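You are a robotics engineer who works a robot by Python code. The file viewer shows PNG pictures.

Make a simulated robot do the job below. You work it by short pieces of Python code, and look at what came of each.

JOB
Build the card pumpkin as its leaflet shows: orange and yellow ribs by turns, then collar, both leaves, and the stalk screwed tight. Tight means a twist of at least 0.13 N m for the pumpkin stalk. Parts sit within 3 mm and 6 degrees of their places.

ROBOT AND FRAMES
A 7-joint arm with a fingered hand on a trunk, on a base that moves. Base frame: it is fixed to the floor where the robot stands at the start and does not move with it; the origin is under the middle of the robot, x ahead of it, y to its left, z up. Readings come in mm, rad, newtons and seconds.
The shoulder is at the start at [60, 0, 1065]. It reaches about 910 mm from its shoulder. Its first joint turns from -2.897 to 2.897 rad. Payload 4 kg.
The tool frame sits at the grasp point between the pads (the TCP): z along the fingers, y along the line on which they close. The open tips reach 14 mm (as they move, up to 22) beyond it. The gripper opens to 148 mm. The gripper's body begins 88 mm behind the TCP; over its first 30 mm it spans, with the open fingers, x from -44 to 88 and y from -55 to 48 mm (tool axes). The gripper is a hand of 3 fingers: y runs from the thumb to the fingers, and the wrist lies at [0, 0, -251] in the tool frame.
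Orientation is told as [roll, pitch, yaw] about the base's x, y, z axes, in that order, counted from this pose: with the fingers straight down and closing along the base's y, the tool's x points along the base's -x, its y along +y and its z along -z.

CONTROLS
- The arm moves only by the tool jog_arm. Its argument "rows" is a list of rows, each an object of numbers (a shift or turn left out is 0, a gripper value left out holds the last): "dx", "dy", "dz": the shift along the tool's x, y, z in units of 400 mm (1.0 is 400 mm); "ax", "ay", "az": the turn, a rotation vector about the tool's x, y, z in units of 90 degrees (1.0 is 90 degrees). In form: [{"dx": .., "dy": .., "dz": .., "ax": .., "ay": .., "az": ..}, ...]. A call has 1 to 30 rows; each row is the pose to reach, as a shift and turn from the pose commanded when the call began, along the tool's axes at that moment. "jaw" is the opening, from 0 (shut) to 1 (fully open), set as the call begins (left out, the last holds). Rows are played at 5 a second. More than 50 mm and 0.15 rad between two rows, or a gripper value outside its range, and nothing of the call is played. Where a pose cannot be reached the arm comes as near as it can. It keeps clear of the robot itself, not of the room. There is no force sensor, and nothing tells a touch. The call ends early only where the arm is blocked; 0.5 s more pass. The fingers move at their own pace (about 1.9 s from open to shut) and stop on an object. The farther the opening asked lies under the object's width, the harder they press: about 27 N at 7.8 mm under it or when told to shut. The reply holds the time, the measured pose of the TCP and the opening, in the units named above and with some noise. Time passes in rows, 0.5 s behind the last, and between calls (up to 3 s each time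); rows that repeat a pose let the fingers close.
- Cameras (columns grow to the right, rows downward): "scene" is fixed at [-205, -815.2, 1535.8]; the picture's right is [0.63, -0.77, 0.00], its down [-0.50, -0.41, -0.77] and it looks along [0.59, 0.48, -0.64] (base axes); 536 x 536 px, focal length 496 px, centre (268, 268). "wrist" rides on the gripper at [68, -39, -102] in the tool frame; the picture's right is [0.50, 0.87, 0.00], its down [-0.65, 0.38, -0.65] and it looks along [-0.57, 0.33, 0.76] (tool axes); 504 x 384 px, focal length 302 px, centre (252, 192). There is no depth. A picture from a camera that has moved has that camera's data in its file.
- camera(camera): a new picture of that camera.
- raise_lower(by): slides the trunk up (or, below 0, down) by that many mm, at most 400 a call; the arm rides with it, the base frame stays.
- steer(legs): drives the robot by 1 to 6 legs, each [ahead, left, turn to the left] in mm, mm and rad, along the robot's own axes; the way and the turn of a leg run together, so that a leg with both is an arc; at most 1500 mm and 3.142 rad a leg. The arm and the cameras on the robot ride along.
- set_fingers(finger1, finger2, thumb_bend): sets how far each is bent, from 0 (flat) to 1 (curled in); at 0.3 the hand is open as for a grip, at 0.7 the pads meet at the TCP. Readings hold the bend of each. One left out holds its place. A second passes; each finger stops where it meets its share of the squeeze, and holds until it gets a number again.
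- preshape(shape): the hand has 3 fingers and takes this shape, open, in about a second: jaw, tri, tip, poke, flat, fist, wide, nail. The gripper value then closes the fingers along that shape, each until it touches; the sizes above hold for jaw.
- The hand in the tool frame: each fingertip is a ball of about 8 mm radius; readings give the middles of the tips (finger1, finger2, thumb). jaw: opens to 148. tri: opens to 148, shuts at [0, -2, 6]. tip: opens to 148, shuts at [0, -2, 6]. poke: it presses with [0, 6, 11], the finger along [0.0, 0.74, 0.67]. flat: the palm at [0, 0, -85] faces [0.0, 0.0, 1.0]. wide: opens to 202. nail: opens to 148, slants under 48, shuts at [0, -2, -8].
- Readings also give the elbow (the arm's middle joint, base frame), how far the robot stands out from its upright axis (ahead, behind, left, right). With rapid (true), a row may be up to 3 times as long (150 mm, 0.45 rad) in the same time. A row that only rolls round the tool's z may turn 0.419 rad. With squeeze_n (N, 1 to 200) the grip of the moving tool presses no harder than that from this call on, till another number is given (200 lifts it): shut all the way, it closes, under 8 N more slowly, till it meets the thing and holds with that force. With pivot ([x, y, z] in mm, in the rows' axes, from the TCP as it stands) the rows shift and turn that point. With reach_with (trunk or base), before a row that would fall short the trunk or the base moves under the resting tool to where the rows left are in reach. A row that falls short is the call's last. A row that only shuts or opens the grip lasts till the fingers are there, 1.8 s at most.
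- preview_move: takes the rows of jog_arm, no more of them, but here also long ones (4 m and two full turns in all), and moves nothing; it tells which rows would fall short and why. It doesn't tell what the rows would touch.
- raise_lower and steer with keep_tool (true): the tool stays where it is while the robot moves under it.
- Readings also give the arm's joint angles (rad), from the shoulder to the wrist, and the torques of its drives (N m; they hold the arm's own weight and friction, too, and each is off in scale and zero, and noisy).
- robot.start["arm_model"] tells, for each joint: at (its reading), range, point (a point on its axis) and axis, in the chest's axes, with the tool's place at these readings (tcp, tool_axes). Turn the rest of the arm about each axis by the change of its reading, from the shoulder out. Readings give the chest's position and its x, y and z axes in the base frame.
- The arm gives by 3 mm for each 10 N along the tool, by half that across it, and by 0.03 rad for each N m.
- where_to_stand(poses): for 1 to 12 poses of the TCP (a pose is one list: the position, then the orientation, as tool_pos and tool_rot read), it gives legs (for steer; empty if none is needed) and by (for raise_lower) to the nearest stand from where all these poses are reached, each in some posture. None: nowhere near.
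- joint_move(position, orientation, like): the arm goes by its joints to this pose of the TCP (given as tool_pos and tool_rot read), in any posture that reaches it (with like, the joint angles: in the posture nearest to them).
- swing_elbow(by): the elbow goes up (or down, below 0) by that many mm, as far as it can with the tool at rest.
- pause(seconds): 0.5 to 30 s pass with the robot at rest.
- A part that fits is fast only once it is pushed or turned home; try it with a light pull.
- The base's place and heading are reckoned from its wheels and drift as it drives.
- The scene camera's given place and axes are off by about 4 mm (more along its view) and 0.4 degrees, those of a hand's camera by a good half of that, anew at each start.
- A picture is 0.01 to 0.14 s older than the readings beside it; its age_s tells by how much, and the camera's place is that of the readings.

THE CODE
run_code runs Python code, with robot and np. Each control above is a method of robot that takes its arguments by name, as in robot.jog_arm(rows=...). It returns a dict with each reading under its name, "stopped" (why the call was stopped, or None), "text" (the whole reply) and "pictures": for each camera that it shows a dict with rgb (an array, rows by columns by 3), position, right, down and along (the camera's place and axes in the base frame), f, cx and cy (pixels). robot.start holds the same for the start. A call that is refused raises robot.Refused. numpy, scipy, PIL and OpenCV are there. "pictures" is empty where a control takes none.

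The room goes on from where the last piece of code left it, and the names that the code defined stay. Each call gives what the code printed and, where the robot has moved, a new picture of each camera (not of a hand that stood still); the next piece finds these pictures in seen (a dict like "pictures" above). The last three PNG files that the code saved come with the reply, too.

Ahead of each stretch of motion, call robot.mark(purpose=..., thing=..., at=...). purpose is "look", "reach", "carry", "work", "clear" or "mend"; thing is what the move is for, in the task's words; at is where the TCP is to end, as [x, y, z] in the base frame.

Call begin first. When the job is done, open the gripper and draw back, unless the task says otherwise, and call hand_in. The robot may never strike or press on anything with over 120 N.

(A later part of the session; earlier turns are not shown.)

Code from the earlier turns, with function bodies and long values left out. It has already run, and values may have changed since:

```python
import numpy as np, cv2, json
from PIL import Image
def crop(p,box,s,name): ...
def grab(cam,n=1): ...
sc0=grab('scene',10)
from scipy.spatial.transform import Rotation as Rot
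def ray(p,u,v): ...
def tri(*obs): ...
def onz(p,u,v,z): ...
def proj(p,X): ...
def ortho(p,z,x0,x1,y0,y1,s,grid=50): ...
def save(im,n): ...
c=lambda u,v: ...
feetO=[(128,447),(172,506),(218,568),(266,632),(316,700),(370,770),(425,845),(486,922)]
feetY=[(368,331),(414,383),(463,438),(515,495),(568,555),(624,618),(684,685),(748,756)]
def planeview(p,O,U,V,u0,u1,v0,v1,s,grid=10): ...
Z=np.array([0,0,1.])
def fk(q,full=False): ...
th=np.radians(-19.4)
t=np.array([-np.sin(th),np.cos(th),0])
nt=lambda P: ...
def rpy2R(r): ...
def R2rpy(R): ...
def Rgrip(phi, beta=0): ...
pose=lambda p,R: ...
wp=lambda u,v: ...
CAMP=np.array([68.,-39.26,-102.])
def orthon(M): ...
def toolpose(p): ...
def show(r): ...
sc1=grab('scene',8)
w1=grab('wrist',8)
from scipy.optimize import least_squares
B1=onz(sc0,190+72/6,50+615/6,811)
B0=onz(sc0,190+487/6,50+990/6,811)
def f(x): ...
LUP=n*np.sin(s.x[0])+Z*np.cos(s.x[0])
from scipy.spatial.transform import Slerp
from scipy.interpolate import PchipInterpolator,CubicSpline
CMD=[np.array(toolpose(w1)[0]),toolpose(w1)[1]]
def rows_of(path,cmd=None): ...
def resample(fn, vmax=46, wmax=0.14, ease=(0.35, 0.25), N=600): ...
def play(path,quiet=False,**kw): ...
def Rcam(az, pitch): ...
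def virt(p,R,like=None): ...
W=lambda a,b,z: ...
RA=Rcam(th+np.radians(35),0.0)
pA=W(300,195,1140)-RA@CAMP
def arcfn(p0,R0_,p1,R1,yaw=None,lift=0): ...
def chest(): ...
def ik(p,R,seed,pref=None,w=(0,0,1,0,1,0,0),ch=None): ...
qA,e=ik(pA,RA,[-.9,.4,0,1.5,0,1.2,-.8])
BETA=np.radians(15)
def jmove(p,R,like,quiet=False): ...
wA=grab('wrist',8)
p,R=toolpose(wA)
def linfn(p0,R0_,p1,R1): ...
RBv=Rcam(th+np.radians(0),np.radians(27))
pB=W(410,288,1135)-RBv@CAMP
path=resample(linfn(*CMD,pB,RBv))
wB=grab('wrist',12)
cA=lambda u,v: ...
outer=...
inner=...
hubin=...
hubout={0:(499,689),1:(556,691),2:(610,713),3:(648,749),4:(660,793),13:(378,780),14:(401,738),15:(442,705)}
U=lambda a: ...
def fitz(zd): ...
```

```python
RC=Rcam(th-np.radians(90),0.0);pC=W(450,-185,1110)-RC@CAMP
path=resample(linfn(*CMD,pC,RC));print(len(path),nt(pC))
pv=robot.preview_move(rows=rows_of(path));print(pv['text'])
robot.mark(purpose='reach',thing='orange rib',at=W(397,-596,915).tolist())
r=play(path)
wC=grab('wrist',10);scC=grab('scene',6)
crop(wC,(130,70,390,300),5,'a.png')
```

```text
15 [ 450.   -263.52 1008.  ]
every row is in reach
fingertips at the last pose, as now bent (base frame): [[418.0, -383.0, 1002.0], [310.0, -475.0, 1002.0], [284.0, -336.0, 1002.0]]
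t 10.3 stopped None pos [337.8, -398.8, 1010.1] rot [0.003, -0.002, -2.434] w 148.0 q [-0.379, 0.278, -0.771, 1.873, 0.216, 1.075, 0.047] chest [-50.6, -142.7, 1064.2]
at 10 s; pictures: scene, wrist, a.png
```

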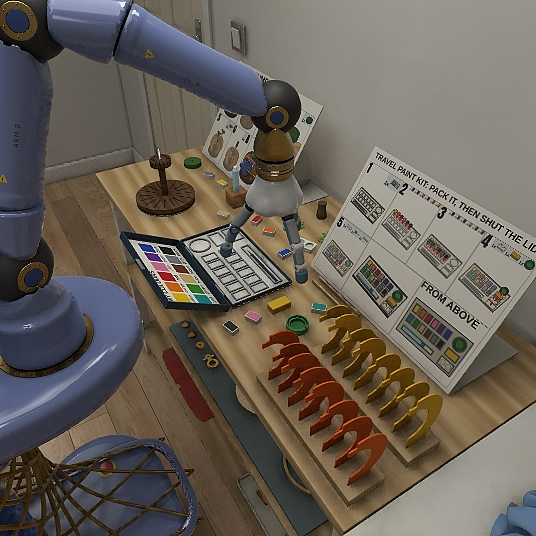

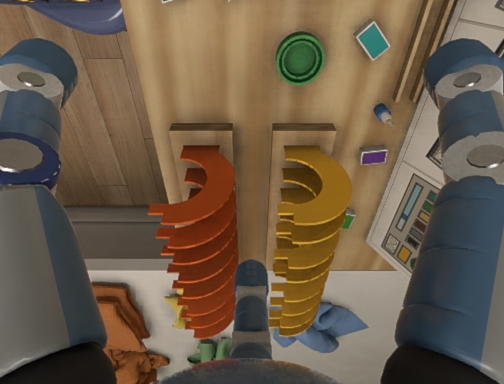

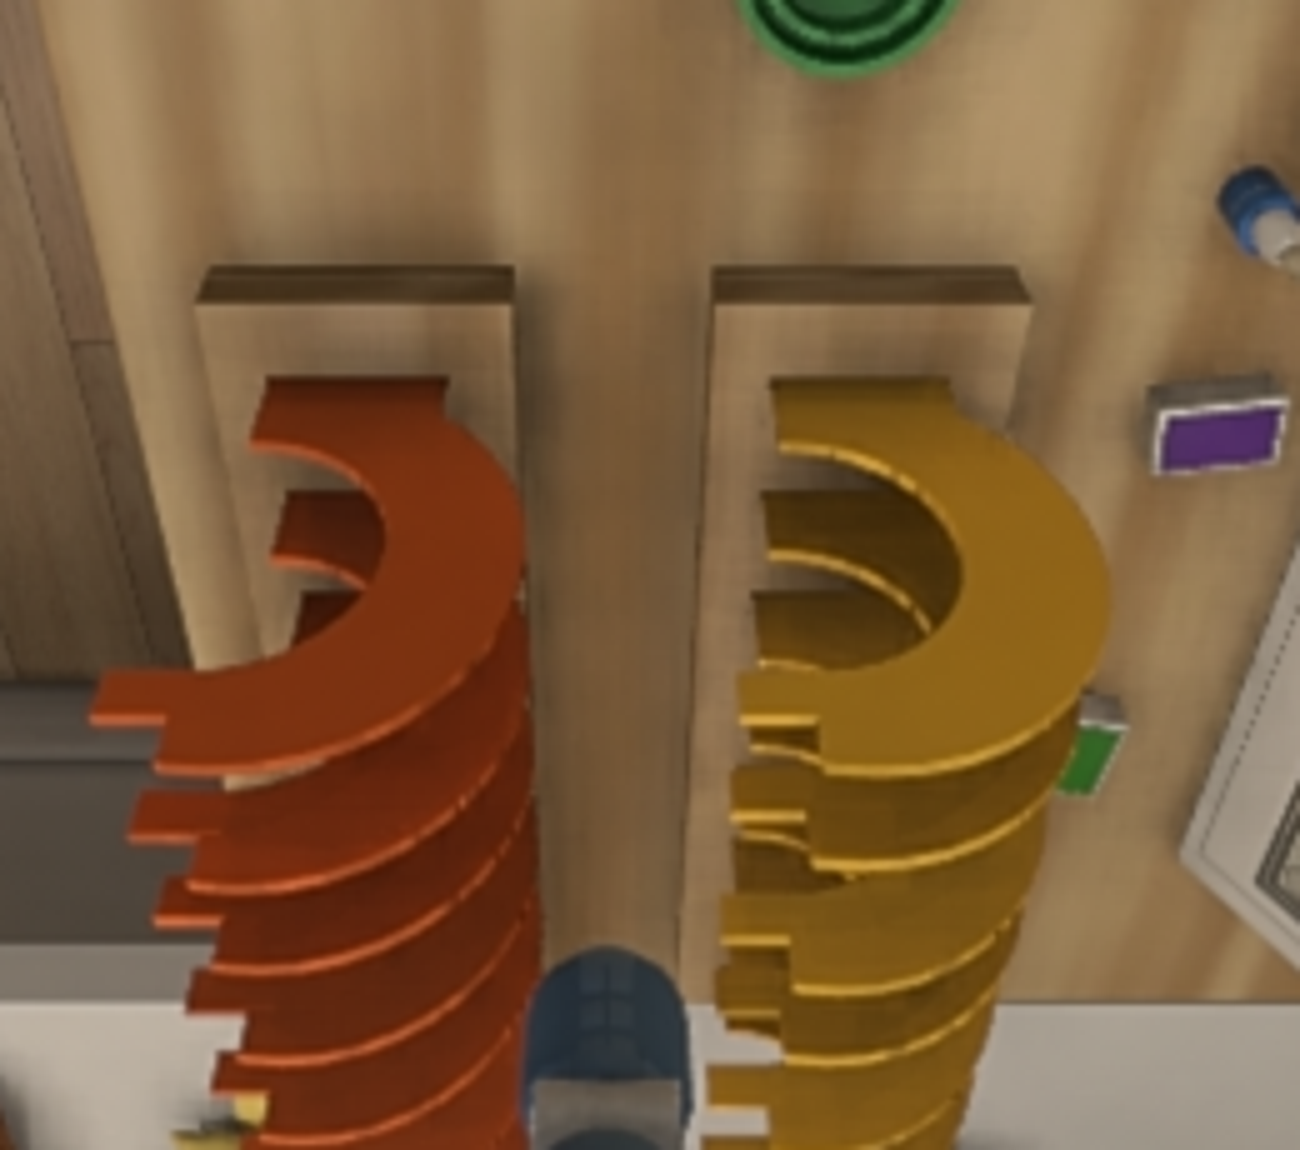

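```python
cC=lambda u,v:(130+u/5,70+v/5);c1=lambda u,v:(70+u/5.5,150+v/5.5);cb=lambda u,v:(120+u/10,135+v/10)
def adj(p,e):   # camera corrected by e = (shift in cam axes mm, turn in cam axes rad)
    Rc=orthon(np.stack([p['right'],p['down'],p['along']],1));R2=Rc@Rot.from_rotvec(e[3:6]).as_matrix()
    q=dict(p);q.update(position=p['position']+Rc@e[:3],right=R2[:,0],down=R2[:,1],along=R2[:,2]);return q
def moved(p,e):
    R=Rot.from_rotvec([0,0,e[2]]).as_matrix();q=dict(p)
    q.update(position=R@p['position']+[e[0],e[1],0],right=R@p['right'],down=R@p['down'],along=R@p['along']);return q
names='th zt zr nO nY t0 hw he pitch fl cx cy ph ro ri zd zh rh rho zr2'.split()
x0=dict(th=th,zt=808,zr=822,nO=382,nY=497,t0=-372,hw=35,he=20,pitch=32,fl=20,cx=532,cy=139,ph=3.56,ro=70,ri=30,zd=826,zh=930,rh=16,rho=27.5,zr2=958)
def model(m):
    n_=U(np.array(m['th']));t_=np.cross(Z,n_);P={}
    for c_,nn in(('O',m['nO']),('Y',m['nY'])):
        for e_,tt in(('n',m['t0']+m['he']),('f',m['t0']-7*m['pitch']-m['he'])):
            for s_,dn in(('F',-m['hw']),('B',m['hw'])):
                for l_,z in(('t',m['zr']),('b',m['zt'])): P[c_+e_+s_+l_]=(nn+dn)*n_+tt*t_+z*Z
        for k in range(8):
            for s_,dn in(('i',-m['fl']),('o',m['fl'])):
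                for f_,dt in (('',0),('+',1),('-',-1)): P[f'{c_}{k}{s_}{f_}']=(nn+dn)*n_+(m['t0']-k*m['pitch']+dt)*t_+m['zr']*Z
    for k in range(16):
        for s_,rr,z in(('so',m['ro'],m['zd']),('si',m['ri'],m['zd']),('hi',m['rh'],m['zh']),('ho',m['rho'],m['zh'])):
            P[f'{s_}{k}']=np.array([m['cx'],m['cy'],z])+rr*U(np.array(m['ph']-k*np.pi/8))
    P['rod']=np.array([m['cx'],m['cy'],m['zr2']]);P['hub']=np.array([m['cx'],m['cy'],m['zh']])
    return P
OB=[]
for D_,s_ in((outer,'so'),(inner,'si'),(hubin,'hi'),(hubout,'ho')):
    for k,uv in D_.items(): OB.append(('A',f'{s_}{k}',cA(*uv),.35))
OB.append(('A','rod',cA(519,914),.4))
for k,uv in {'OnFt':(196,304),'OnBt':(515,304),'OnFb':(210,266),'OnBb':(514,266),'YnFt':(712,304),'YnBt':(1032,304),'YnFb':(713,266),'YnBb':(1017,266),'O0i+':(267,379),'O0o+':(447,378),'O1i+':(288,492),'O2i+':(303,592),'Y0i+':(771,380),'Y0o+':(949,380),'Y1i+':(762,492),'Y2i+':(752,592)}.items(): OB.append(('C',k,cC(*uv),.35))
for k,uv in {'OnFt':(1018,392),'OfFt':(287,97),'OnFb':(1016,357),'OfFb':(305,66),'YfFt':(205,328),'YfFb':(221,295),'O7i':(339,157),'O6i':(435,194),'O5i':(529,231),'O4i':(621,266),'O3i':(708,302),'O2i':(792,337),'O1i':(873,369),'O0i':(951,399)}.items(): OB.append(('1',k,c1(*uv),.45))
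for k,uv in {'OnFt':(75,432),'OfFt':(488,995),'OfBt':(653,886),'YfFt':(752,820),'YfBt':(900,722),'OfFb':(486,1018),'YfFb':(748,843)}.items(): OB.append(('s',k,c(*uv),.6))
for k in range(8): OB+= [('s',f'O{k}i-',c(*feetO[k]),.6),('s',f'Y{k}i-',c(*feetY[k]),.6)]
OB+=[('s','rod',cb(384,140),.6),('s','hub',cb(397,243),.6)]
m0=model(x0)
for uv in [(444,730),(342,728),(260,700),(205,657),(195,605),(550,712),(642,680),(702,624),(720,574),(636,490),(280,510),(448,648),(410,648),(492,640),(532,622),(364,643)]:
    uv=cb(*uv);off=np.array(cb(397,243))-proj(sc1,m0['hub'])
    k=min([k for k in m0 if k[:2] in('so','si')],key=lambda k:np.linalg.norm(proj(sc1,m0[k])+off-uv));OB.append(('s',k,uv,.7))
FREE={'collar':[('A',cA(626,1036)),('s',cb(723,258))],'lc1':[('A',(279,267.5)),('B',(440,18.5)),('s',(202,152.5))],
 'lc0':[('B',(92,18.5)),('s',(271.2,215))],'lt0':[('B',(107.5,258.5)),('s',(190+800/6,50+340/6))],
 'pl':[('C',cC(1181,858)),('1',c1(277,590)),('s',c(938,516))],'purple':[('C',cC(1220,437)),('1',c1(662,678))],'green':[('1',c1(415,583)),('C',cC(1088,762))],
 'teal':[('C',(372,41)),('s',(319.1,306.2))]}
V={'A':wA,'B':wB,'C':wC,'1':w1,'s':sc1}
fk0={k:tri(*[(V[a],*uv) for a,uv in o])[0] for k,o in FREE.items()}
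def unpack(x):
    m=dict(zip(names,x));i=len(names);es=x[i:i+6];ew=x[i+6:i+12];Fp=dict(zip(FREE,x[i+12:].reshape(-1,3)));return m,es,ew,Fp
def res(x):
    m,es,ew,Fp=unpack(x);P=model(m);cams={k:adj(v,es if k=='s' else ew) for k,v in V.items()}
    r=[(proj(cams[a],P[k])-uv)/sg for a,k,uv,sg in OB]
    for k,o in FREE.items(): r+=[(proj(cams[a],Fp[k])-uv)/.7 for a,uv in o]
    return np.r_[np.ravel(r),es[:3]/6,es[3:]/.01,ew[:3]/2,ew[3:]/.004,(Fp['lc1'][2]-m['zt']-1),(Fp['lc0'][2]-m['zt']-1)]
x=np.r_[[x0[k] for k in names],np.zeros(12),np.ravel(list(fk0.values()))]
s=least_squares(res,x,loss='soft_l1',x_scale='jac');m,ES,EW,Fp=unpack(s.x)
sd=np.sqrt(np.diag(np.linalg.inv(s.jac.T@s.jac)))
print({k:(round(v,3),round(e,2)) for (k,v),e in zip(m.items(),sd)});print(np.degrees(m['th']),ES[:3],ES[3:]*1e3,EW[:3],EW[3:]*1e3,sd[26:29],sd[29:32]*1e3,s.fun.std());print(Fp)
rr=s.fun[:2*len(OB)].reshape(-1,2);print([(OB[i][:2],rr[i]) for i in np.where(np.abs(rr).max(1)>2)[0]],s.fun[2*len(OB):])
```

```text
{'th': (np.float64(-0.34), np.float64(0.0)), 'zt': (np.float64(797.526), np.float64(2.99)), 'zr': (np.float64(815.087), np.float64(2.9)), 'nO': (np.float64(395.584), np.float64(1.08)), 'nY': (np.float64(511.405), np.float64(1.13)), 't0': (np.float64(-371.563), np.float64(0.89)), 'hw': (np.float64(35.252), np.float64(0.28)), 'he': (np.float64(20.253), np.float64(0.28)), 'pitch': (np.float64(32.159), np.float64(0.14)), 'fl': (np.float64(21.081), np.float64(0.29)), 'cx': (np.float64(535.961), np.float64(1.58)), 'cy': (np.float64(141.684), np.float64(0.56)), 'ph': (np.float64(3.556), np.float64(0.0)), 'ro': (np.float64(72.367), np.float64(0.45)), 'ri': (np.float64(30.796), np.float64(0.24)), 'zd': (np.float64(819.048), np.float64(3.11)), 'zh': (np.float64(926.118), np.float64(2.6)), 'rh':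 (np.float64(16.572), np.float64(0.17)), 'rho': (np.float64(28.158), np.float64(0.28)), 'zr2': (np.float64(954.778), np.float64(2.55))}
-19.453518627948192 [11.88  1.87 -0.97] [ 3.12 -1.62  2.34] [ 1.97  0.6  -3.  ] [ 0.47 -2.12 -1.21] [0.86 1.81 1.84] [2.33 1.67 1.74] 0.7369523561028222
{'collar': array([729.03, 235.71, 811.85]), 'lc1': array([803.26, 268.64, 798.57]), 'lc0': array([ 661.7 , -132.74,  798.94]), 'lt0': array([ 802.19, -181.42, 1063.71]), 'pl': array([ 413.  , -735.69,  801.84]), 'purple': array([ 436.9 , -569.86,  807.64]), 'green': array([ 390.91, -675.88,  806.63]), 'teal': array([ 445.66, -433.94,  808.7 ])}
[(('A', 'hi11'), array([-1.42, -3.2 ])), (('A', 'ho0'), array([-0.69,  2.4 ])), (('A', 'ho1'), array([1.08, 2.76])), (('A', 'ho4'), array([ 2.05, -1.22])), (('A', 'ho15'), array([-0.3 ,  2.14])), (('C', 'OnFt'), array([-2.28,  0.04])), (('C', 'OnBt'), array([-3.02,  0.23])), (('C', 'O0o+'), array([2.69, 0.34])), (('C', 'Y0o+'), array([ 3.11, -0.51]))] [ 0.06 -0.24  0.22 -0.42 -0.33  1.08  0.12 -0.49  0.49  0.37  0.18 -0.24  0.49  0.35 -0.01 -0.05  0.01 -0.08 -0.26 -0.26 -0.43 -0.14  0.11 -0.47  0.14  0.19  0.36 -0.29
 -0.19  0.19 -0.1  -0.15  0.25  0.12 -0.64  0.3   1.98  0.31 -0.16  0.31 -0.16  0.23  0.98  0.3  -1.5   0.12 -0.53 -0.3   0.04  0.41]
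at 10 s; pictures: none, as the robot has not moved
```

```python
th=m['th'];n=U(np.array(th));t=np.cross(Z,n)
aw=lambda p:adj(p,EW);asn=lambda p:adj(p,ES)
for nm,a,b in [('O tab top',(92,717),(99,288)),('O tab bot',(106,675),(101,309)),('O step top',(157,768),(133,252)),('Y tab top',(740,719),(357,168)),('Y tab bot',(738,676),(359,189)),('Y step top',(821,768),(388,141))]:
    X,e=tri((aw(wC),*cC(*a)),(asn(sc0),*c(*b)));print(nm,nt(X)-[m['n'+nm[0]]-50,m['t0'],m['zr']],e)
def ribview(p,c_,k,lean,dt=1,s=6):
    O=W(m['n'+c_]-50,m['t0']-k*m['pitch']+dt,m['zr'])
    return planeview(p,O,n,Z*np.cos(lean)+t*np.sin(lean),0,110,-15,135,s)
save(np.hstack([ribview(aw(wC),'O',0,0.05),ribview(aw(wC),'Y',0,0.05)]),'a.png')
```

```text
O tab top [ 14.72  -2.87 106.14] [0.16, 0.16]
O tab bot [14.73 -3.27 95.  ] [0.25, 0.25]
O step top [ 28.85  -3.54 117.92] [0.19, 0.19]
Y tab top [ 14.59  -2.63 106.63] [0.35, 0.35]
Y tab bot [15.43 -3.35 94.99] [0.1, 0.1]
Y step top [ 27.67  -4.51 116.41] [0.92, 0.92]
at 10 s; pictures: a.png
```

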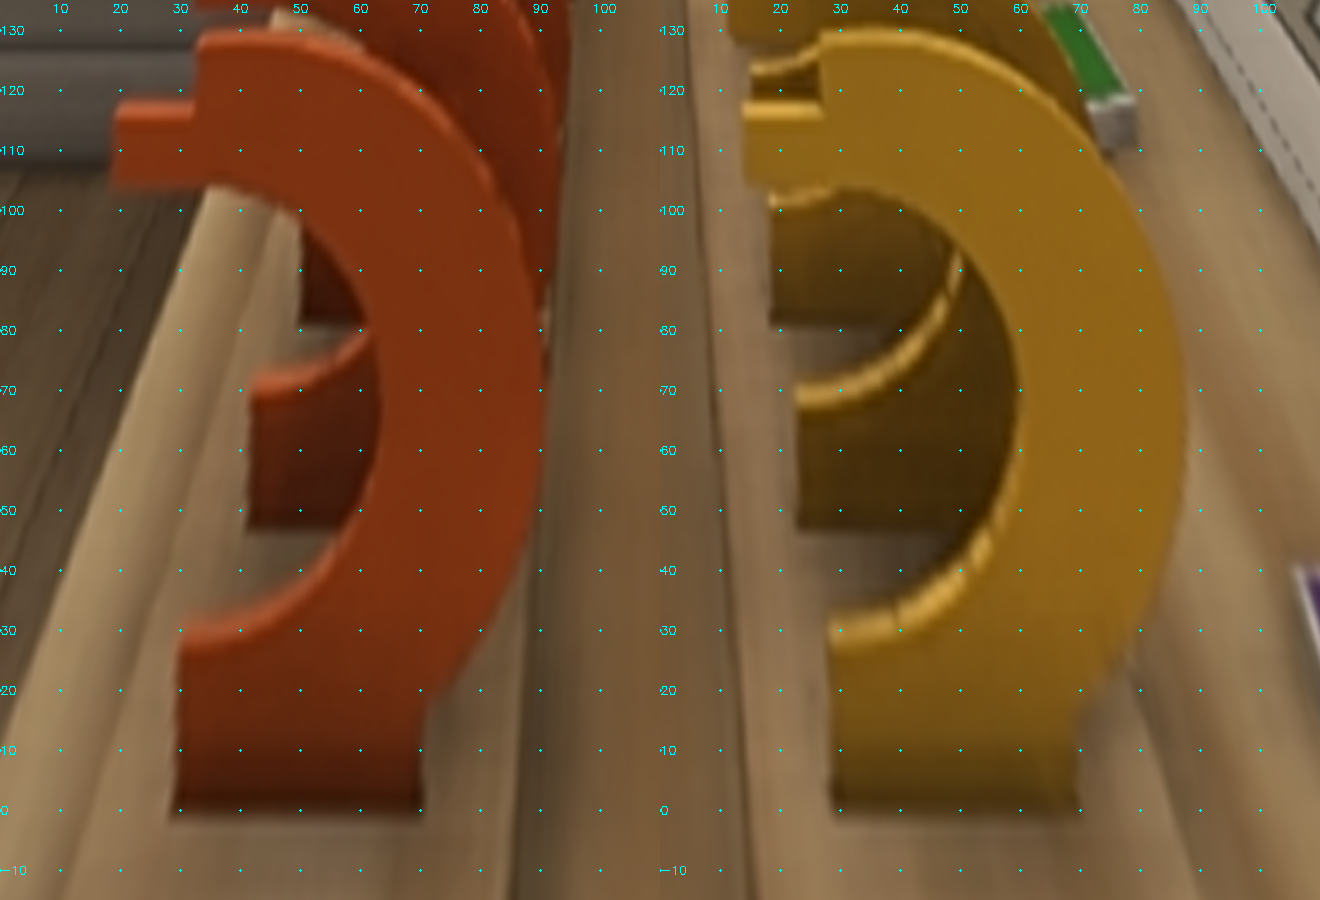

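```python
def outline(g,step=2.):
    # rib outline in (r,h); h=0 at the slot's mouth
    P=[]
    def seg(a,b):
        a,b=np.array(a,float),np.array(b,float);k=max(2,int(np.linalg.norm(b-a)/step));P.extend(a+(b-a)*i/k for i in range(k))
    oe=lambda a:np.array([g['oc']+g['oa']*np.cos(a),g['hc']+g['ob']*np.sin(a)])
    ie=lambda a:np.array([g['ic']+g['ia']*np.cos(a),g['hi']+g['ib']*np.sin(a)])
    a0=-np.arccos((g['fo']-g['oc'])/g['oa']);a1=np.arccos((g['st']-g['oc'])/g['oa'])
    seg((g['fi'],-g['fd']),(g['fo'],-g['fd']));seg((g['fo'],-g['fd']),oe(a0))
    P.extend(oe(a) for a in np.linspace(a0,a1,int(140/step),endpoint=False))
    seg(oe(a1),(g['st'],g['tt']));seg((g['st'],g['tt']),(g['ti'],g['tt']));seg((g['ti'],g['tt']),(g['ti'],g['hi']+g['ib']))
    seg((g['ti'],g['hi']+g['ib']),ie(np.pi/2))
    a2=-np.arccos(np.clip((g['fi']-g['ic'])/g['ia'],-1,1))
    P.extend(ie(a) for a in np.linspace(np.pi/2,a2,int(100/step),endpoint=False))
    seg(ie(a2),(g['fi'],-g['fd']))
    return np.array(P)
G=dict(oc=36,oa=54,ob=57.5,hc=61,ic=30,ia=32,ib=34.5,hi=61,fi=29.5,fo=70,fd=10,st=28.5,tt=106,ti=15)
ims=[]
for c_ in 'OY':
    im=ribview(aw(wC),c_,0,-0.031)
    for r_,h_ in outline(G): cv2.circle(im,(int(r_*6),int((135-h_)*6)),1,(255,255,255),-1)
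    ims.append(im)
save(np.hstack(ims),'a.png')
def ribpts(c_,k,lean,dt=0,g=None):
    o=outline(g or G);return W(m['n'+c_]-50,m['t0']-k*m['pitch']+dt,m['zr'])+o[:,:1]*n+o[:,1:]*(Z*np.cos(lean)+t*np.sin(lean))
def overlay(p,box,s,ptsl,name=None,col=(255,255,255)):
    im=np.array(Image.fromarray(p['rgb']).crop(box).resize((int((box[2]-box[0])*s),int((box[3]-box[1])*s)),Image.BICUBIC))
    for i,P in enumerate(ptsl):
        cc=col if isinstance(col,tuple) else col[i]
        for uv in np.atleast_2d(proj(p,P)):
            cv2.circle(im,tuple(np.round((uv-box[:2])*s*8-4).astype(int).tolist()),6,cc,-1,cv2.LINE_AA,3)
    if name: save(im,name)
    return im
top=lambda P:P[P[:,2]>m['zr']+88]
overlay(asn(sc0),(250,295,450,490),6,[top(ribpts(c_,k,0)) for c_ in 'OY' for k in range(8)],'b.png');
```

```text
at 10 s; pictures: a.png, b.png
```

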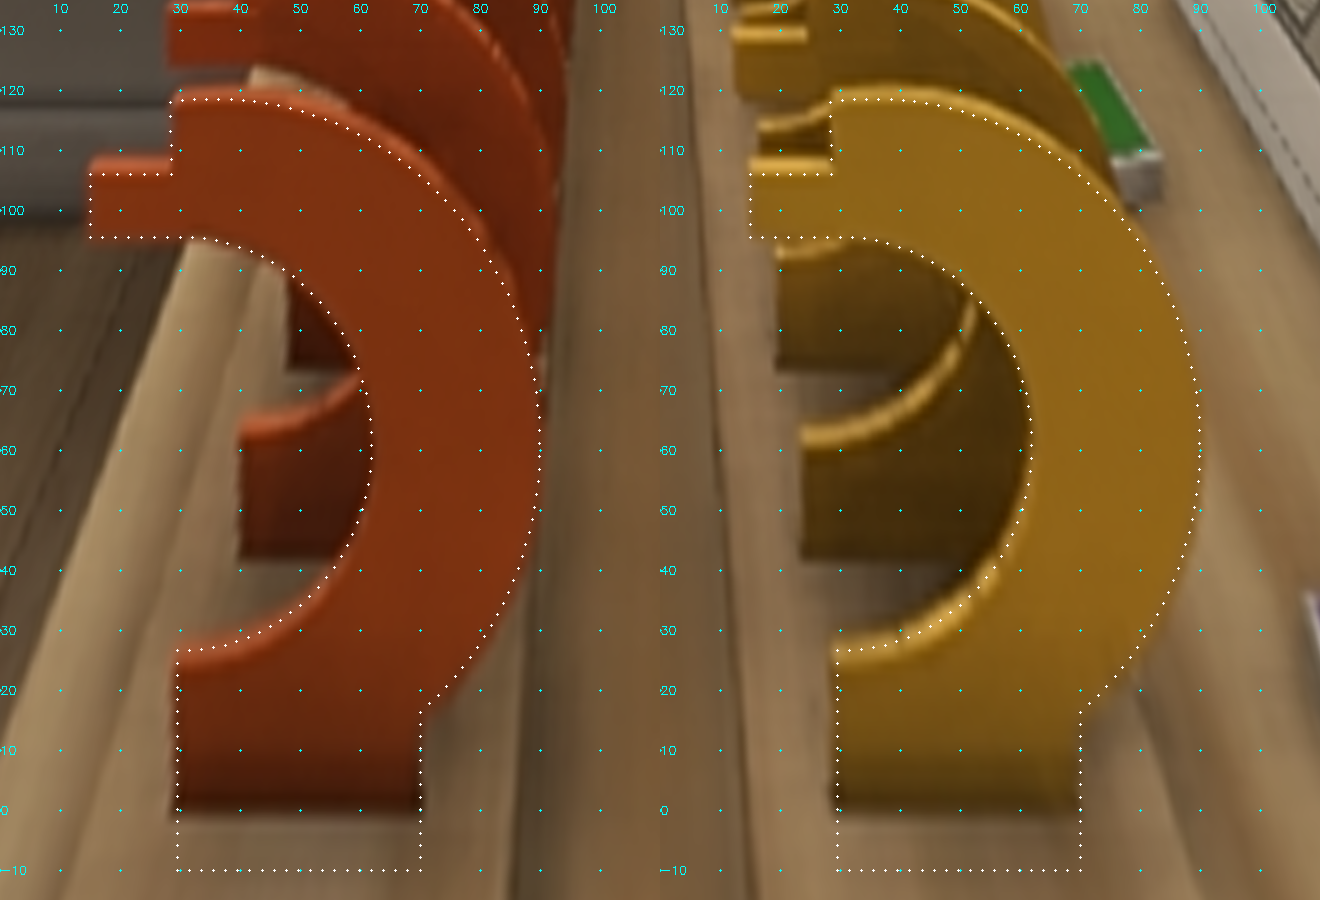

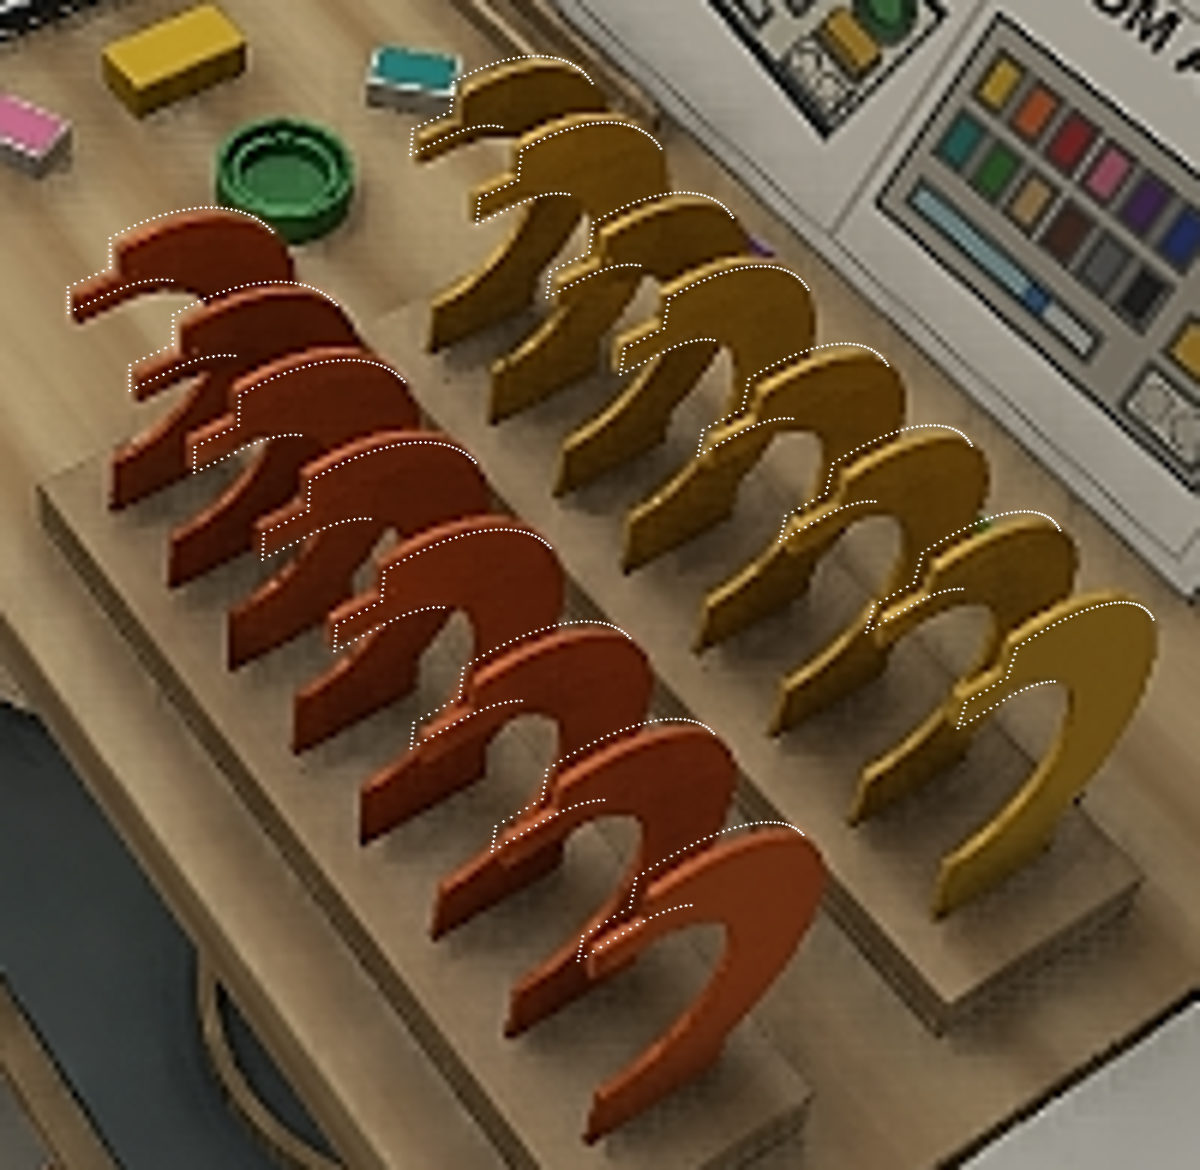

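```python
LEAN={'O':[-1,-1,1,1,1,-1,-1,-1],'Y':[-1,1,-1,1,-1,-1,-1,1]}
GR,GH=65.,91.
TIP=np.array([0,-3.,7.])   # rib's mid-plane point between the tips, tool frame
def rackgrip(c_,k,up=0,dt=0):
    R=Rgrip(th,BETA);P=W(m['n'+c_]-50+GR,m['t0']-k*m['pitch']+dt,m['zr']+GH+up)
    return P-R@TIP,R
pH,RH=rackgrip('O',7,up=60,dt=-3+2)
def keyfn(keys):
    # smooth curve through key poses
    P=np.array([k[0] for k in keys]);Rs=Rot.from_matrix(np.array([k[1] for k in keys]))
    d=np.maximum(np.linalg.norm(np.diff(P,axis=0),axis=1),300*(Rs[:-1].inv()*Rs[1:]).magnitude())**.75;s=np.r_[0,np.cumsum(d)];s/=s[-1]
    sp=PchipInterpolator(s,P);sl=Slerp(s,Rs)
    return lambda x:(sp(x),sl(min(max(x,0),1)).as_matrix())
mid=linfn(*CMD,pH,RH)(0.75)
path=resample(keyfn([tuple(CMD),(mid[0]+Z*18,mid[1]),(pH,RH)]));print(len(path))
print(robot.preview_move(rows=rows_of(path))['text'])
robot.mark(purpose='reach',thing='orange rib',at=rackgrip('O',7)[0].tolist())
r=play(path,jaw=24/148);print(r['fingertips'],r['bend'])
wD=grab('wrist',8);scD=grab('scene',6)
overlay(aw(wD),(0,0,504,384),2.6,[ribpts('O',k,.031*LEAN['O'][k],1) for k in (5,6,7)],'a.png')
crop(scD,(290,290,440,470),6,'b.png')
p,R=toolpose(wD);print(p-pH,Rot.from_matrix(R@RH.T).as_rotvec()*1000)
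```

```text
11
every row is in reach
fingertips at the last pose, as now bent (base frame): [[238.0, -765.0, 986.0], [109.0, -719.0, 949.0], [214.0, -626.0, 967.0]]
t 13.6 stopped None pos [184.2, -703.9, 972.1] rot [0.002, 0.264, 2.803] w 22.8 q [0.513, 0.747, -0.812, 1.403, 0.831, 1.185, 0.096] chest [-50.8, -142.8, 1064.4]
[[16.8, 10.3, 5.5], [-17.8, 9.5, 6.2], [-0.4, -19.3, 6.0]] [0.64, 0.64, 0.64]
[-0.95  0.09 -0.16] [-5.13 -2.15  0.11]
at 14 s; pictures: scene, wrist, a.png, b.png
```

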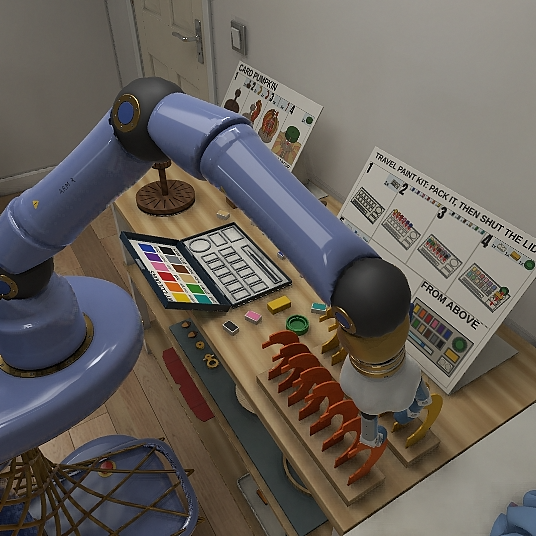

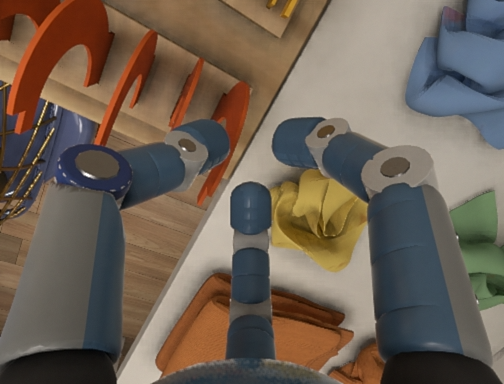

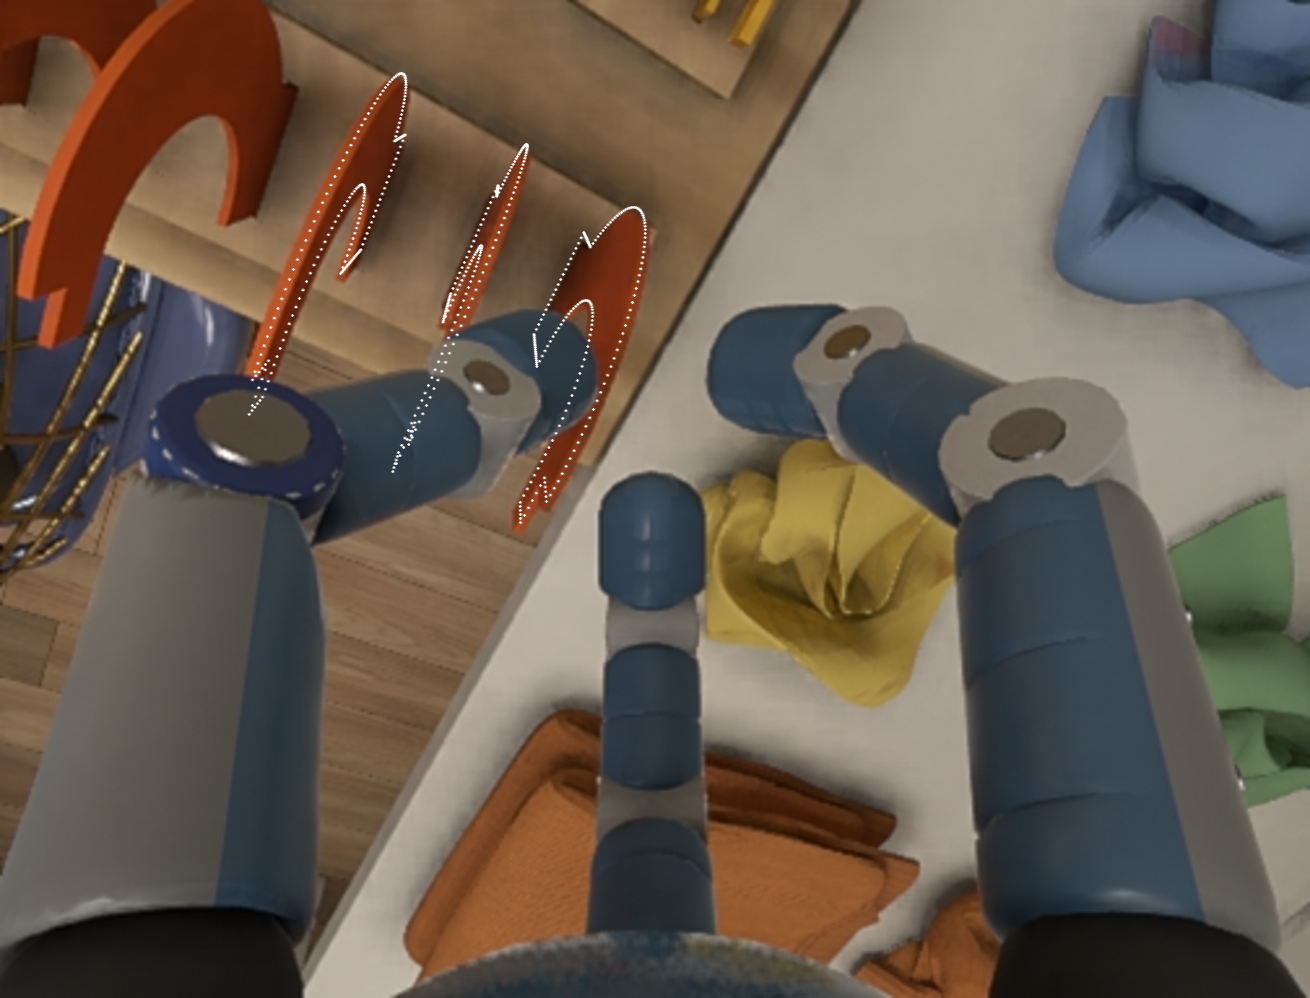

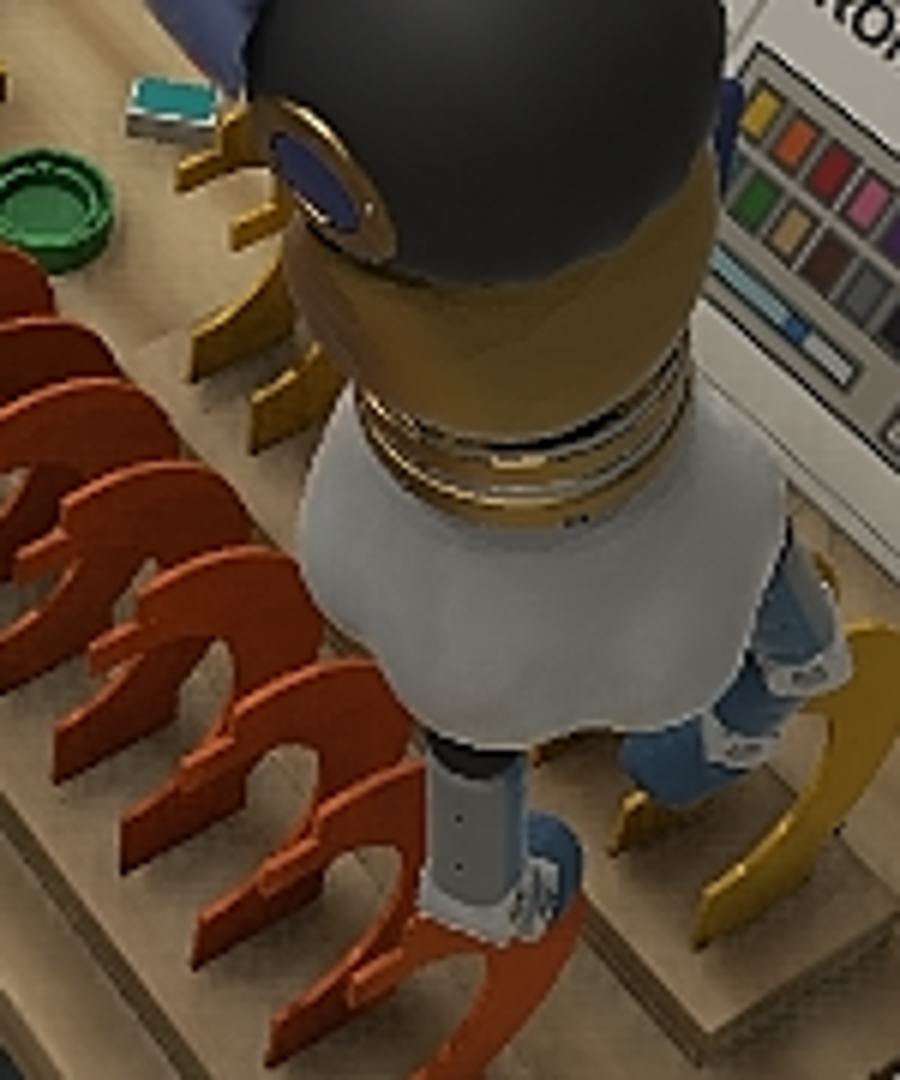

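```python
TC=adj(virt(np.zeros(3),np.eye(3)),EW)   # wrist camera in the tool frame
def onplane(p,u,v,nrm,d):
    o,dd=ray(p,u,v);return o+dd*(d-o@nrm)/(dd@nrm)
ex=np.array([1.,0,0])
for nm,uv,xs in [('dist joint',(486,377),9),('mid joint',(252,425),11),('tip end',(597,375),0),('tip top',(540,310),0),('tip low',(520,452),0),('mid top',(380,378),0),('mid low',(400,518),0),('prox',(130,905),0),('prox in',(322,620),0),('prox out',(95,570),0)]:
    print(nm,onplane(TC,uv[0]/2.6,uv[1]/2.6,ex,xs))
ft=np.array([[17.3,10,6],[-17.3,10,6],[0,-19.6,6]])
pts=[]
for c0 in ft:
    d=c0-TC['position'];d/=np.linalg.norm(d);e1=np.cross(d,ex);e1/=np.linalg.norm(e1);e2=np.cross(d,e1)
    a=np.linspace(0,6.28,40);pts.append(c0+8*(np.cos(a)[:,None]*e1+np.sin(a)[:,None]*e2))
TC['rgb']=wD['rgb'];overlay(TC,(120,90,380,290),5,pts,'a.png');
```

```text
dist joint [  9.   -29.86 -12.74]
mid joint [ 11.   -50.46 -40.98]
tip end [  0.   -10.14  16.28]
tip top [  0.   -22.84  28.65]
tip low [  0.   -20.81 -13.42]
mid top [  0.   -42.43 -10.6 ]
mid low [  0.   -33.38 -34.74]
prox [  0.   -41.63 -80.95]
prox in [  0.   -37.07 -52.25]
prox out [  0.   -56.85 -54.81]
at 14 s; pictures: a.png
```

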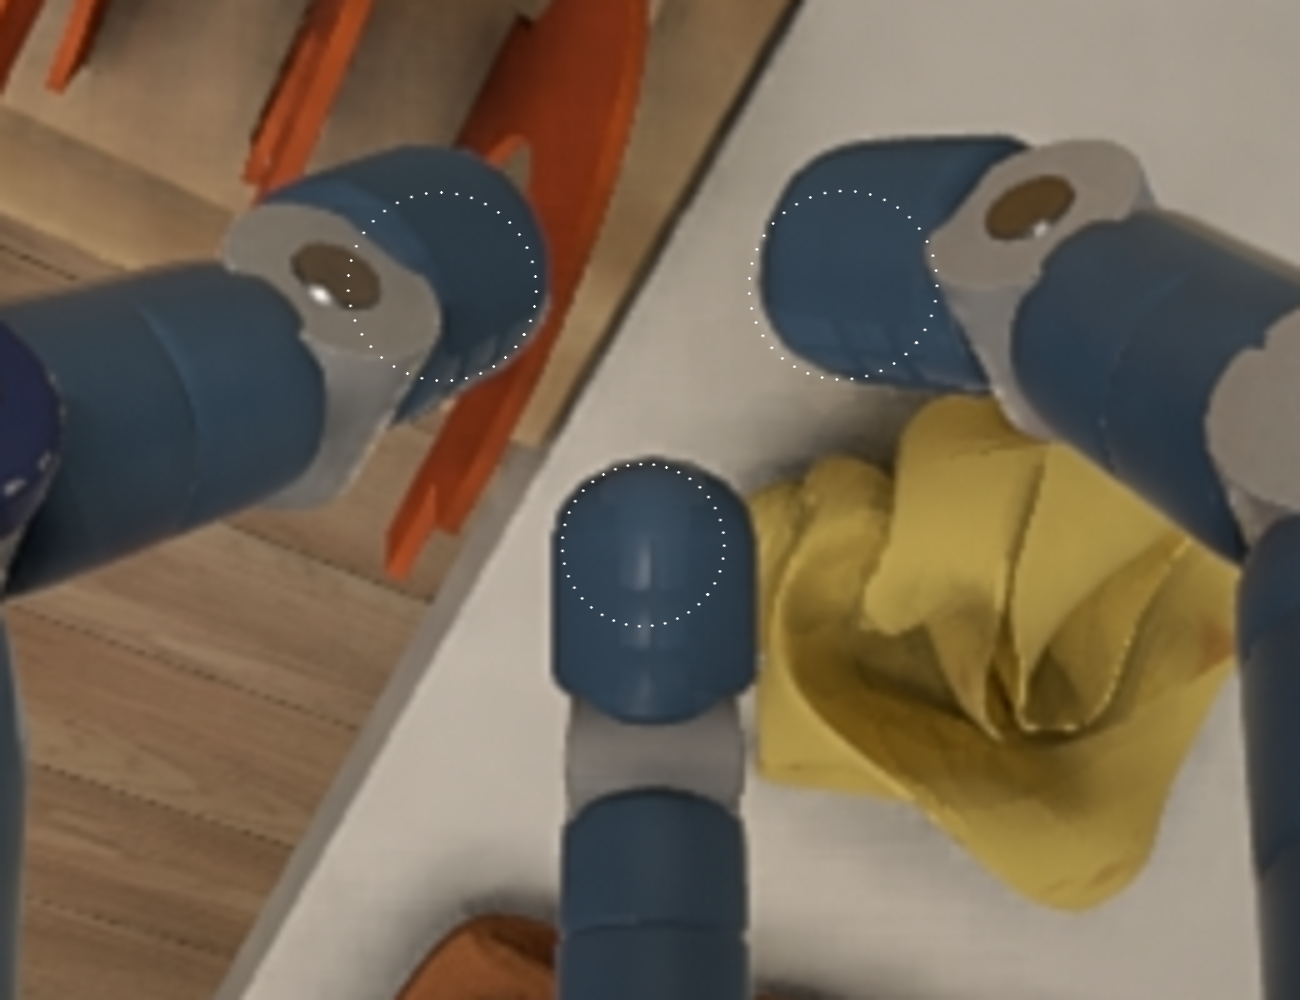

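```python
for nm,uv,xs in [('dist joint open',(82,205),9),('mid joint open',(55,405),11)]:
    print(nm,onplane(TC,uv[0]/2.6,uv[1]/2.6,ex,xs))
# finger1 for a check (its plane is turned by 120 deg)
n1=np.array([.5,-np.sqrt(.75),0]);d1=np.array([np.sqrt(.75),.5,0])
for nm,uv,xs in [('f1 dist',(845,341),9),('f1 mid',(1026,433),11),('f1 dist open',(1212,207),9),('f1 mid open',(1265,405),11)]:
    X=onplane(TC,uv[0]/2.6,uv[1]/2.6,n1,xs);print(nm,X@d1,X[2])
def finger_chain(r):
    # (radial,z,radius) of tip, distal joint, middle joint, knuckle
    d=r-19.6
    return np.array([[r,6,8.7],[29.5+d*.95,-12.7,9.5],[50+d*.62,-41,11.5],[36,-88,12]])
FD=np.array([[np.sqrt(.75),.5,0],[-np.sqrt(.75),.5,0],[0,-1,0]])
def spheres(rs):
    out=[]
    for i,r in enumerate(rs):
        ch=finger_chain(r)
        for a,b in zip(ch[:-1],ch[1:]):
            for s_ in np.linspace(0,1,8,endpoint=False):
                q=a+(b-a)*s_;out.append(np.r_[FD[i]*q[0]+Z*q[1],q[2],i])
    return np.array(out)
G.update(hi=59.8,ib=35.2,hc=60.5,ob=58,oa=54.3,fi=29.3)
from matplotlib.path import Path as MP
OL=outline(G,1.);from scipy.spatial import cKDTree
KD=cKDTree(OL);PM=MP(OL)
def d2(rh):
    d=KD.query(rh)[0];return np.where(PM.contains_points(rh),-d,d)
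def platedist(S,O,er,lean=0):
    en=np.cross(Z,er);q=S[:,:3]-O
    lat=np.maximum(np.abs(q@en-lean*q[:,2])-1,0);dd=np.maximum(d2(np.stack([q@er,q[:,2]],1)),0)
    return np.hypot(lat,dd)-S[:,3]
def handS(gr,gh,beta,ropen,flip=False):
    R=Rgrip(0.,beta)
    if flip: R=R@np.diag([-1.,-1,1])
    p=np.array([gr,0,gh])-R@np.array([0,-3,6.]);S=spheres([ropen]*3);S2=S.copy();S2[:,:3]=p+S[:,:3]@R.T
    con=np.array([[10.4,-3,6],[-10.4,-3,6],[0,-3,6]])@R.T+p
    return S2,-d2(con[:,[0,2]])
for bd in (15,8,0,-15,-30,-45,-60):
    best=[]
    for gr in np.arange(45,86,1.):
        for gh in np.arange(65,114,1.):
            S,mg=handS(gr,gh,np.radians(bd),12)
            if mg.min()<5: continue
            cl=[platedist(S,np.zeros(3),U(np.array(k*np.pi/8))).min() for k in (1,-1,-2,-3)]
            best.append([gr,gh]+cl+list(mg))
    b=np.array(best)
    print(bd,'thumb side',b[b[:,2].argmax()],' both',b[b[:,2:4].min(1).argmax()][:5])
```

```text
dist joint open [  9.   -78.52 -15.28]
mid joint open [ 11.   -64.41 -47.84]
f1 dist 37.104210393384804 -9.289097618896676
f1 mid 50.35291733237725 -42.1151883131166
f1 dist open 79.15871800135956 -16.614383785298912
f1 mid open 67.23818962384837 -49.76227730736259
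Traceback (most recent call last):
  File "code21", line 21, in <module>
    from matplotlib.path import Path as MP
ModuleNotFoundError: No module named 'matplotlib'
at 14 s; pictures: none, as the robot has not moved
```

```python
from scipy import ndimage as ndi
def mkdist():
    global DM
    OL=outline(G,.5);M=np.zeros((1200,1000),np.uint8)
    cv2.fillPoly(M,[np.round((OL+[60,60])*4).astype(np.int32)],1)
    DM=(ndi.distance_transform_edt(1-M)-ndi.distance_transform_edt(M))/4
mkdist()
def d2(rh): return ndi.map_coordinates(DM,[(rh[:,1]+60)*4,(rh[:,0]+60)*4],order=1,mode='nearest')
def finger_chain(r,i):
    d=r-19.6
    if i==2: return np.array([[r,6,8.7],[30+d*.95,-12.7,9.5],[50+d*.62,-41,11.5],[36,-88,12]])
    return np.array([[r,6,8.7],[36.5+d*.9,-10,9.5],[50.5+d*.6,-42,11.5],[36,-88,12]])
def spheres(rs):
    out=[]
    for i,r in enumerate(rs):
        ch=finger_chain(r,i)
        for a,b in zip(ch[:-1],ch[1:]):
            for s_ in np.linspace(0,1,8,endpoint=False):
                q=a+(b-a)*s_;out.append(np.r_[FD[i]*q[0]+Z*q[1],q[2],i])
    return np.array(out)
def platedist(S,O,er,lean=0):
    en=np.cross(Z,er);q=S[:,:3]-O
    lat=np.maximum(np.abs(q@en-lean*q[:,2])-1,0);dd=np.maximum(d2(np.stack([q@er,q[:,2]],1)),0)
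    return np.hypot(lat,dd)-S[:,3]
SC={}
def handS(gr,gh,beta,ropen,yrib=-3):
    R=Rgrip(0.,beta)
    if ropen not in SC: SC[ropen]=spheres([ropen]*3 if np.isscalar(ropen) else ropen)
    p=np.array([gr,0,gh])-R@np.array([0,yrib,6.]);S=SC[ropen];S2=S.copy();S2[:,:3]=p+S[:,:3]@R.T
    con=np.array([[10.4,yrib,6],[-10.4,yrib,6],[0,yrib,6]])@R.T+p
    return S2,-d2(con[:,[0,2]])
for bd in (15,8,0,-15,-30,-45,-60):
    best=[]
    for gr in np.arange(45,86,1.):
        for gh in np.arange(65,114,1.):
            S,mg=handS(gr,gh,np.radians(bd),12)
            if mg.min()<4: continue
            cl=[platedist(S,np.zeros(3),U(np.array(k*np.pi/8))).min() for k in (1,-1,-2,-3)]
            best.append([gr,gh]+cl+list(mg))
    b=np.array(best)
    print(bd,'thumb side',b[b[:,2].argmax()],' both',b[b[:,2:4].min(1).argmax()][:5])
```

```text
15 thumb side [ 63.    94.    -6.5   -9.3  -10.5   -3.01   4.26   5.02  13.45]  both [ 45.   105.    -8.68  -9.    -5.74]
8 thumb side [64.   94.   -4.81 -9.4  -6.73  3.76  4.07  6.47 12.81]  both [ 45.   104.    -8.91  -9.    -6.36]
0 thumb side [67.   91.   -2.61 -9.5  -1.53 11.11  4.23  7.32 12.55]  both [ 45.   102.    -8.86  -9.    -7.26]
-15 thumb side [70.   89.    1.36 -9.54  8.69 24.65  4.3  10.21 11.45]  both [ 49.   111.    -2.39  -6.36   4.51]
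-30 thumb side [75.   82.    5.   -4.23 18.78 38.33  4.11 12.28 10.62]  both [ 64.   102.     3.16  -2.06  14.83]
-45 thumb side [78.   78.    7.93  0.67 27.2  48.41  4.23 12.81  9.33]  both [72.   95.    6.92  2.78 24.52]
-60 thumb side [81.   75.   10.37  6.39 34.88 57.38  4.05  9.05  7.46]  both [78.   88.    9.83  7.3  33.53]
at 14 s; pictures: none, as the robot has not moved
```

```python
ey=np.array([0,1.,0])
for bd,gr,gh in [(0,65,93),(0,66,91),(-10,67,92),(-18,69,90),(-18,68,92),(-25,70,89),(-25,69,92),(-40,70,96),(-45,72,94)]:
    S,mg=handS(gr,gh,np.radians(bd),12);s=f'b{bd} ({gr},{gh}) margins {mg.round(1)}'
    for up in (0,7):
        S2=S.copy();S2[:,2]+=up
        s+=f' | core up{up} '+str(np.array([platedist(S2,np.zeros(3),U(np.array(k*np.pi/8))).min() for k in (1,-1,-2)]).round(1))
    print(s)
    for ro,yr in ((12,-3),(16,-4),(18,-4.5)):
        S,_=handS(gr,gh,np.radians(bd),ro,yr)
        print('     rack r',ro,'thumb side',[round(platedist(S,ey*32,ex,l).min(),1) for l in (-.031,.031)],'finger side',[round(platedist(S,-ey*32,ex,l).min(),1) for l in (.031,-.031)],'yellow row',round(min(platedist(S,ex*115.5+ey*32*j,ex).min() for j in (-1,0,1)),1))
```

```text
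b0 (65,93) margins [ 4.7  7.4 12.7] | core up0 [-3.  -9.4 -1.6] | core up7 [-0.  -9.4  1.6]
     rack r 12 thumb side [np.float64(-2.9), np.float64(2.2)] finger side [np.float64(-3.4), np.float64(3.8)] yellow row 28.5
     rack r 16 thumb side [np.float64(-4.5), np.float64(0.4)] finger side [np.float64(-5.6), np.float64(1.4)] yellow row 25.7
     rack r 18 thumb side [np.float64(-5.5), np.float64(-0.4)] finger side [np.float64(-6.5), np.float64(0.1)] yellow row 24.3
b0 (66,91) margins [ 5.1  6.6 13.3] | core up0 [-3.3 -9.5 -2.1] | core up7 [-0.3 -9.5  1.5]
     rack r 12 thumb side [np.float64(-3.7), np.float64(1.3)] finger side [np.float64(-3.8), np.float64(3.2)] yellow row 26.7
     rack r 16 thumb side [np.float64(-5.5), np.float64(-0.6)] finger side [np.float64(-6.4), np.float64(0.9)] yellow row 23.9
     rack r 18 thumb side [np.float64(-6.1), np.float64(-1.4)] finger side [np.float64(-7.6), np.float64(-0.3)] yellow row 22.5
b-10 (67,92) margins [ 4.7  9.4 11.9] | core up0 [-0.3 -9.8  4.9] | core up7 [ 2.1 -8.2  7.5]
     rack r 12 thumb side [np.float64(-1.4), np.float64(3.6)] finger side [np.float64(-2.2), np.float64(5.1)] yellow row 18.1
     rack r 16 thumb side [np.float64(-3.3), np.float64(1.8)] finger side [np.float64(-4.5), np.float64(2.5)] yellow row 15.6
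     rack r 18 thumb side [np.float64(-4.4), np.float64(0.7)] finger side [np.float64(-5.5), np.float64(1.3)] yellow row 14.2
b-18 (69,90) margins [ 5.1 10.7 11.6] | core up0 [ 1.5 -8.2  9.9] | core up7 [ 3.6 -5.9 11.8]
     rack r 12 thumb side [np.float64(-0.5), np.float64(4.4)] finger side [np.float64(-1.3), np.float64(5.6)] yellow row 8.1
     rack r 16 thumb side [np.float64(-2.6), np.float64(2.3)] finger side [np.float64(-3.9), np.float64(3.3)] yellow row 5.7
     rack r 18 thumb side [np.float64(-3.7), np.float64(1.4)] finger side [np.float64(-5.2), np.float64(2.1)] yellow row 4.4
b-18 (68,92) margins [ 4.9 11.4 11.1] | core up0 [ 1.4 -8.4  9.7] | core up7 [ 3.6 -5.  11.7]
     rack r 12 thumb side [np.float64(0.0), np.float64(5.0)] finger side [np.float64(-1.0), np.float64(6.3)] yellow row 10.2
     rack r 16 thumb side [np.float64(-2.2), np.float64(3.0)] finger side [np.float64(-3.5), np.float64(3.7)] yellow row 7.7
     rack r 18 thumb side [np.float64(-3.4), np.float64(2.1)] finger side [np.float64(-4.6), np.float64(2.4)] yellow row 6.4
b-25 (70,89) margins [ 5.5 11.8 11.4] | core up0 [ 2.8 -6.5 13.9] | core up7 [ 4.6 -3.4 15.2]
     rack r 12 thumb side [np.float64(0.2), np.float64(5.0)] finger side [np.float64(-0.8), np.float64(6.4)] yellow row 0.2
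     rack r 16 thumb side [np.float64(-2.1), np.float64(3.0)] finger side [np.float64(-3.1), np.float64(3.8)] yellow row -2.4
     rack r 18 thumb side [np.float64(-3.3), np.float64(2.1)] finger side [np.float64(-4.1), np.float64(2.6)] yellow row -3.8
b-25 (69,92) margins [ 5.2 13.2 10.4] | core up0 [ 3.  -6.  13.6] | core up7 [ 4.7 -2.5 15.1]
     rack r 12 thumb side [np.float64(1.0), np.float64(6.0)] finger side [np.float64(0.1), np.float64(7.1)] yellow row 3.0
     rack r 16 thumb side [np.float64(-1.4), np.float64(4.1)] finger side [np.float64(-2.5), np.float64(4.7)] yellow row 0.3
     rack r 18 thumb side [np.float64(-2.5), np.float64(3.0)] finger side [np.float64(-3.8), np.float64(3.3)] yellow row -0.9
b-40 (70,96) margins [4.5 7.5 7.1] | core up0 [ 5.7  0.8 21.2] | core up7 [ 7.1  3.4 23.4]
     rack r 12 thumb side [np.float64(3.4), np.float64(9.0)] finger side [np.float64(4.0), np.float64(10.6)] yellow row -6.3
     rack r 16 thumb side [np.float64(1.0), np.float64(6.6)] finger side [np.float64(1.8), np.float64(8.5)] yellow row -8.7
     rack r 18 thumb side [np.float64(-0.2), np.float64(5.4)] finger side [np.float64(0.7), np.float64(7.5)] yellow row -9.8
b-45 (72,94) margins [4.8 6.9 6.8] | core up0 [ 6.7  2.4 24.3] | core up7 [ 8.   4.7 26.1]
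     rack r 12 thumb side [np.float64(3.6), np.float64(9.1)] finger side [np.float64(4.4), np.float64(11.0)] yellow row -6.5
     rack r 16 thumb side [np.float64(1.2), np.float64(6.7)] finger side [np.float64(2.2), np.float64(8.8)] yellow row -8.7
     rack r 18 thumb side [np.float64(-0.1), np.float64(5.4)] finger side [np.float64(1.2), np.float64(7.8)] yellow row -9.8
at 14 s; pictures: none, as the robot has not moved
```

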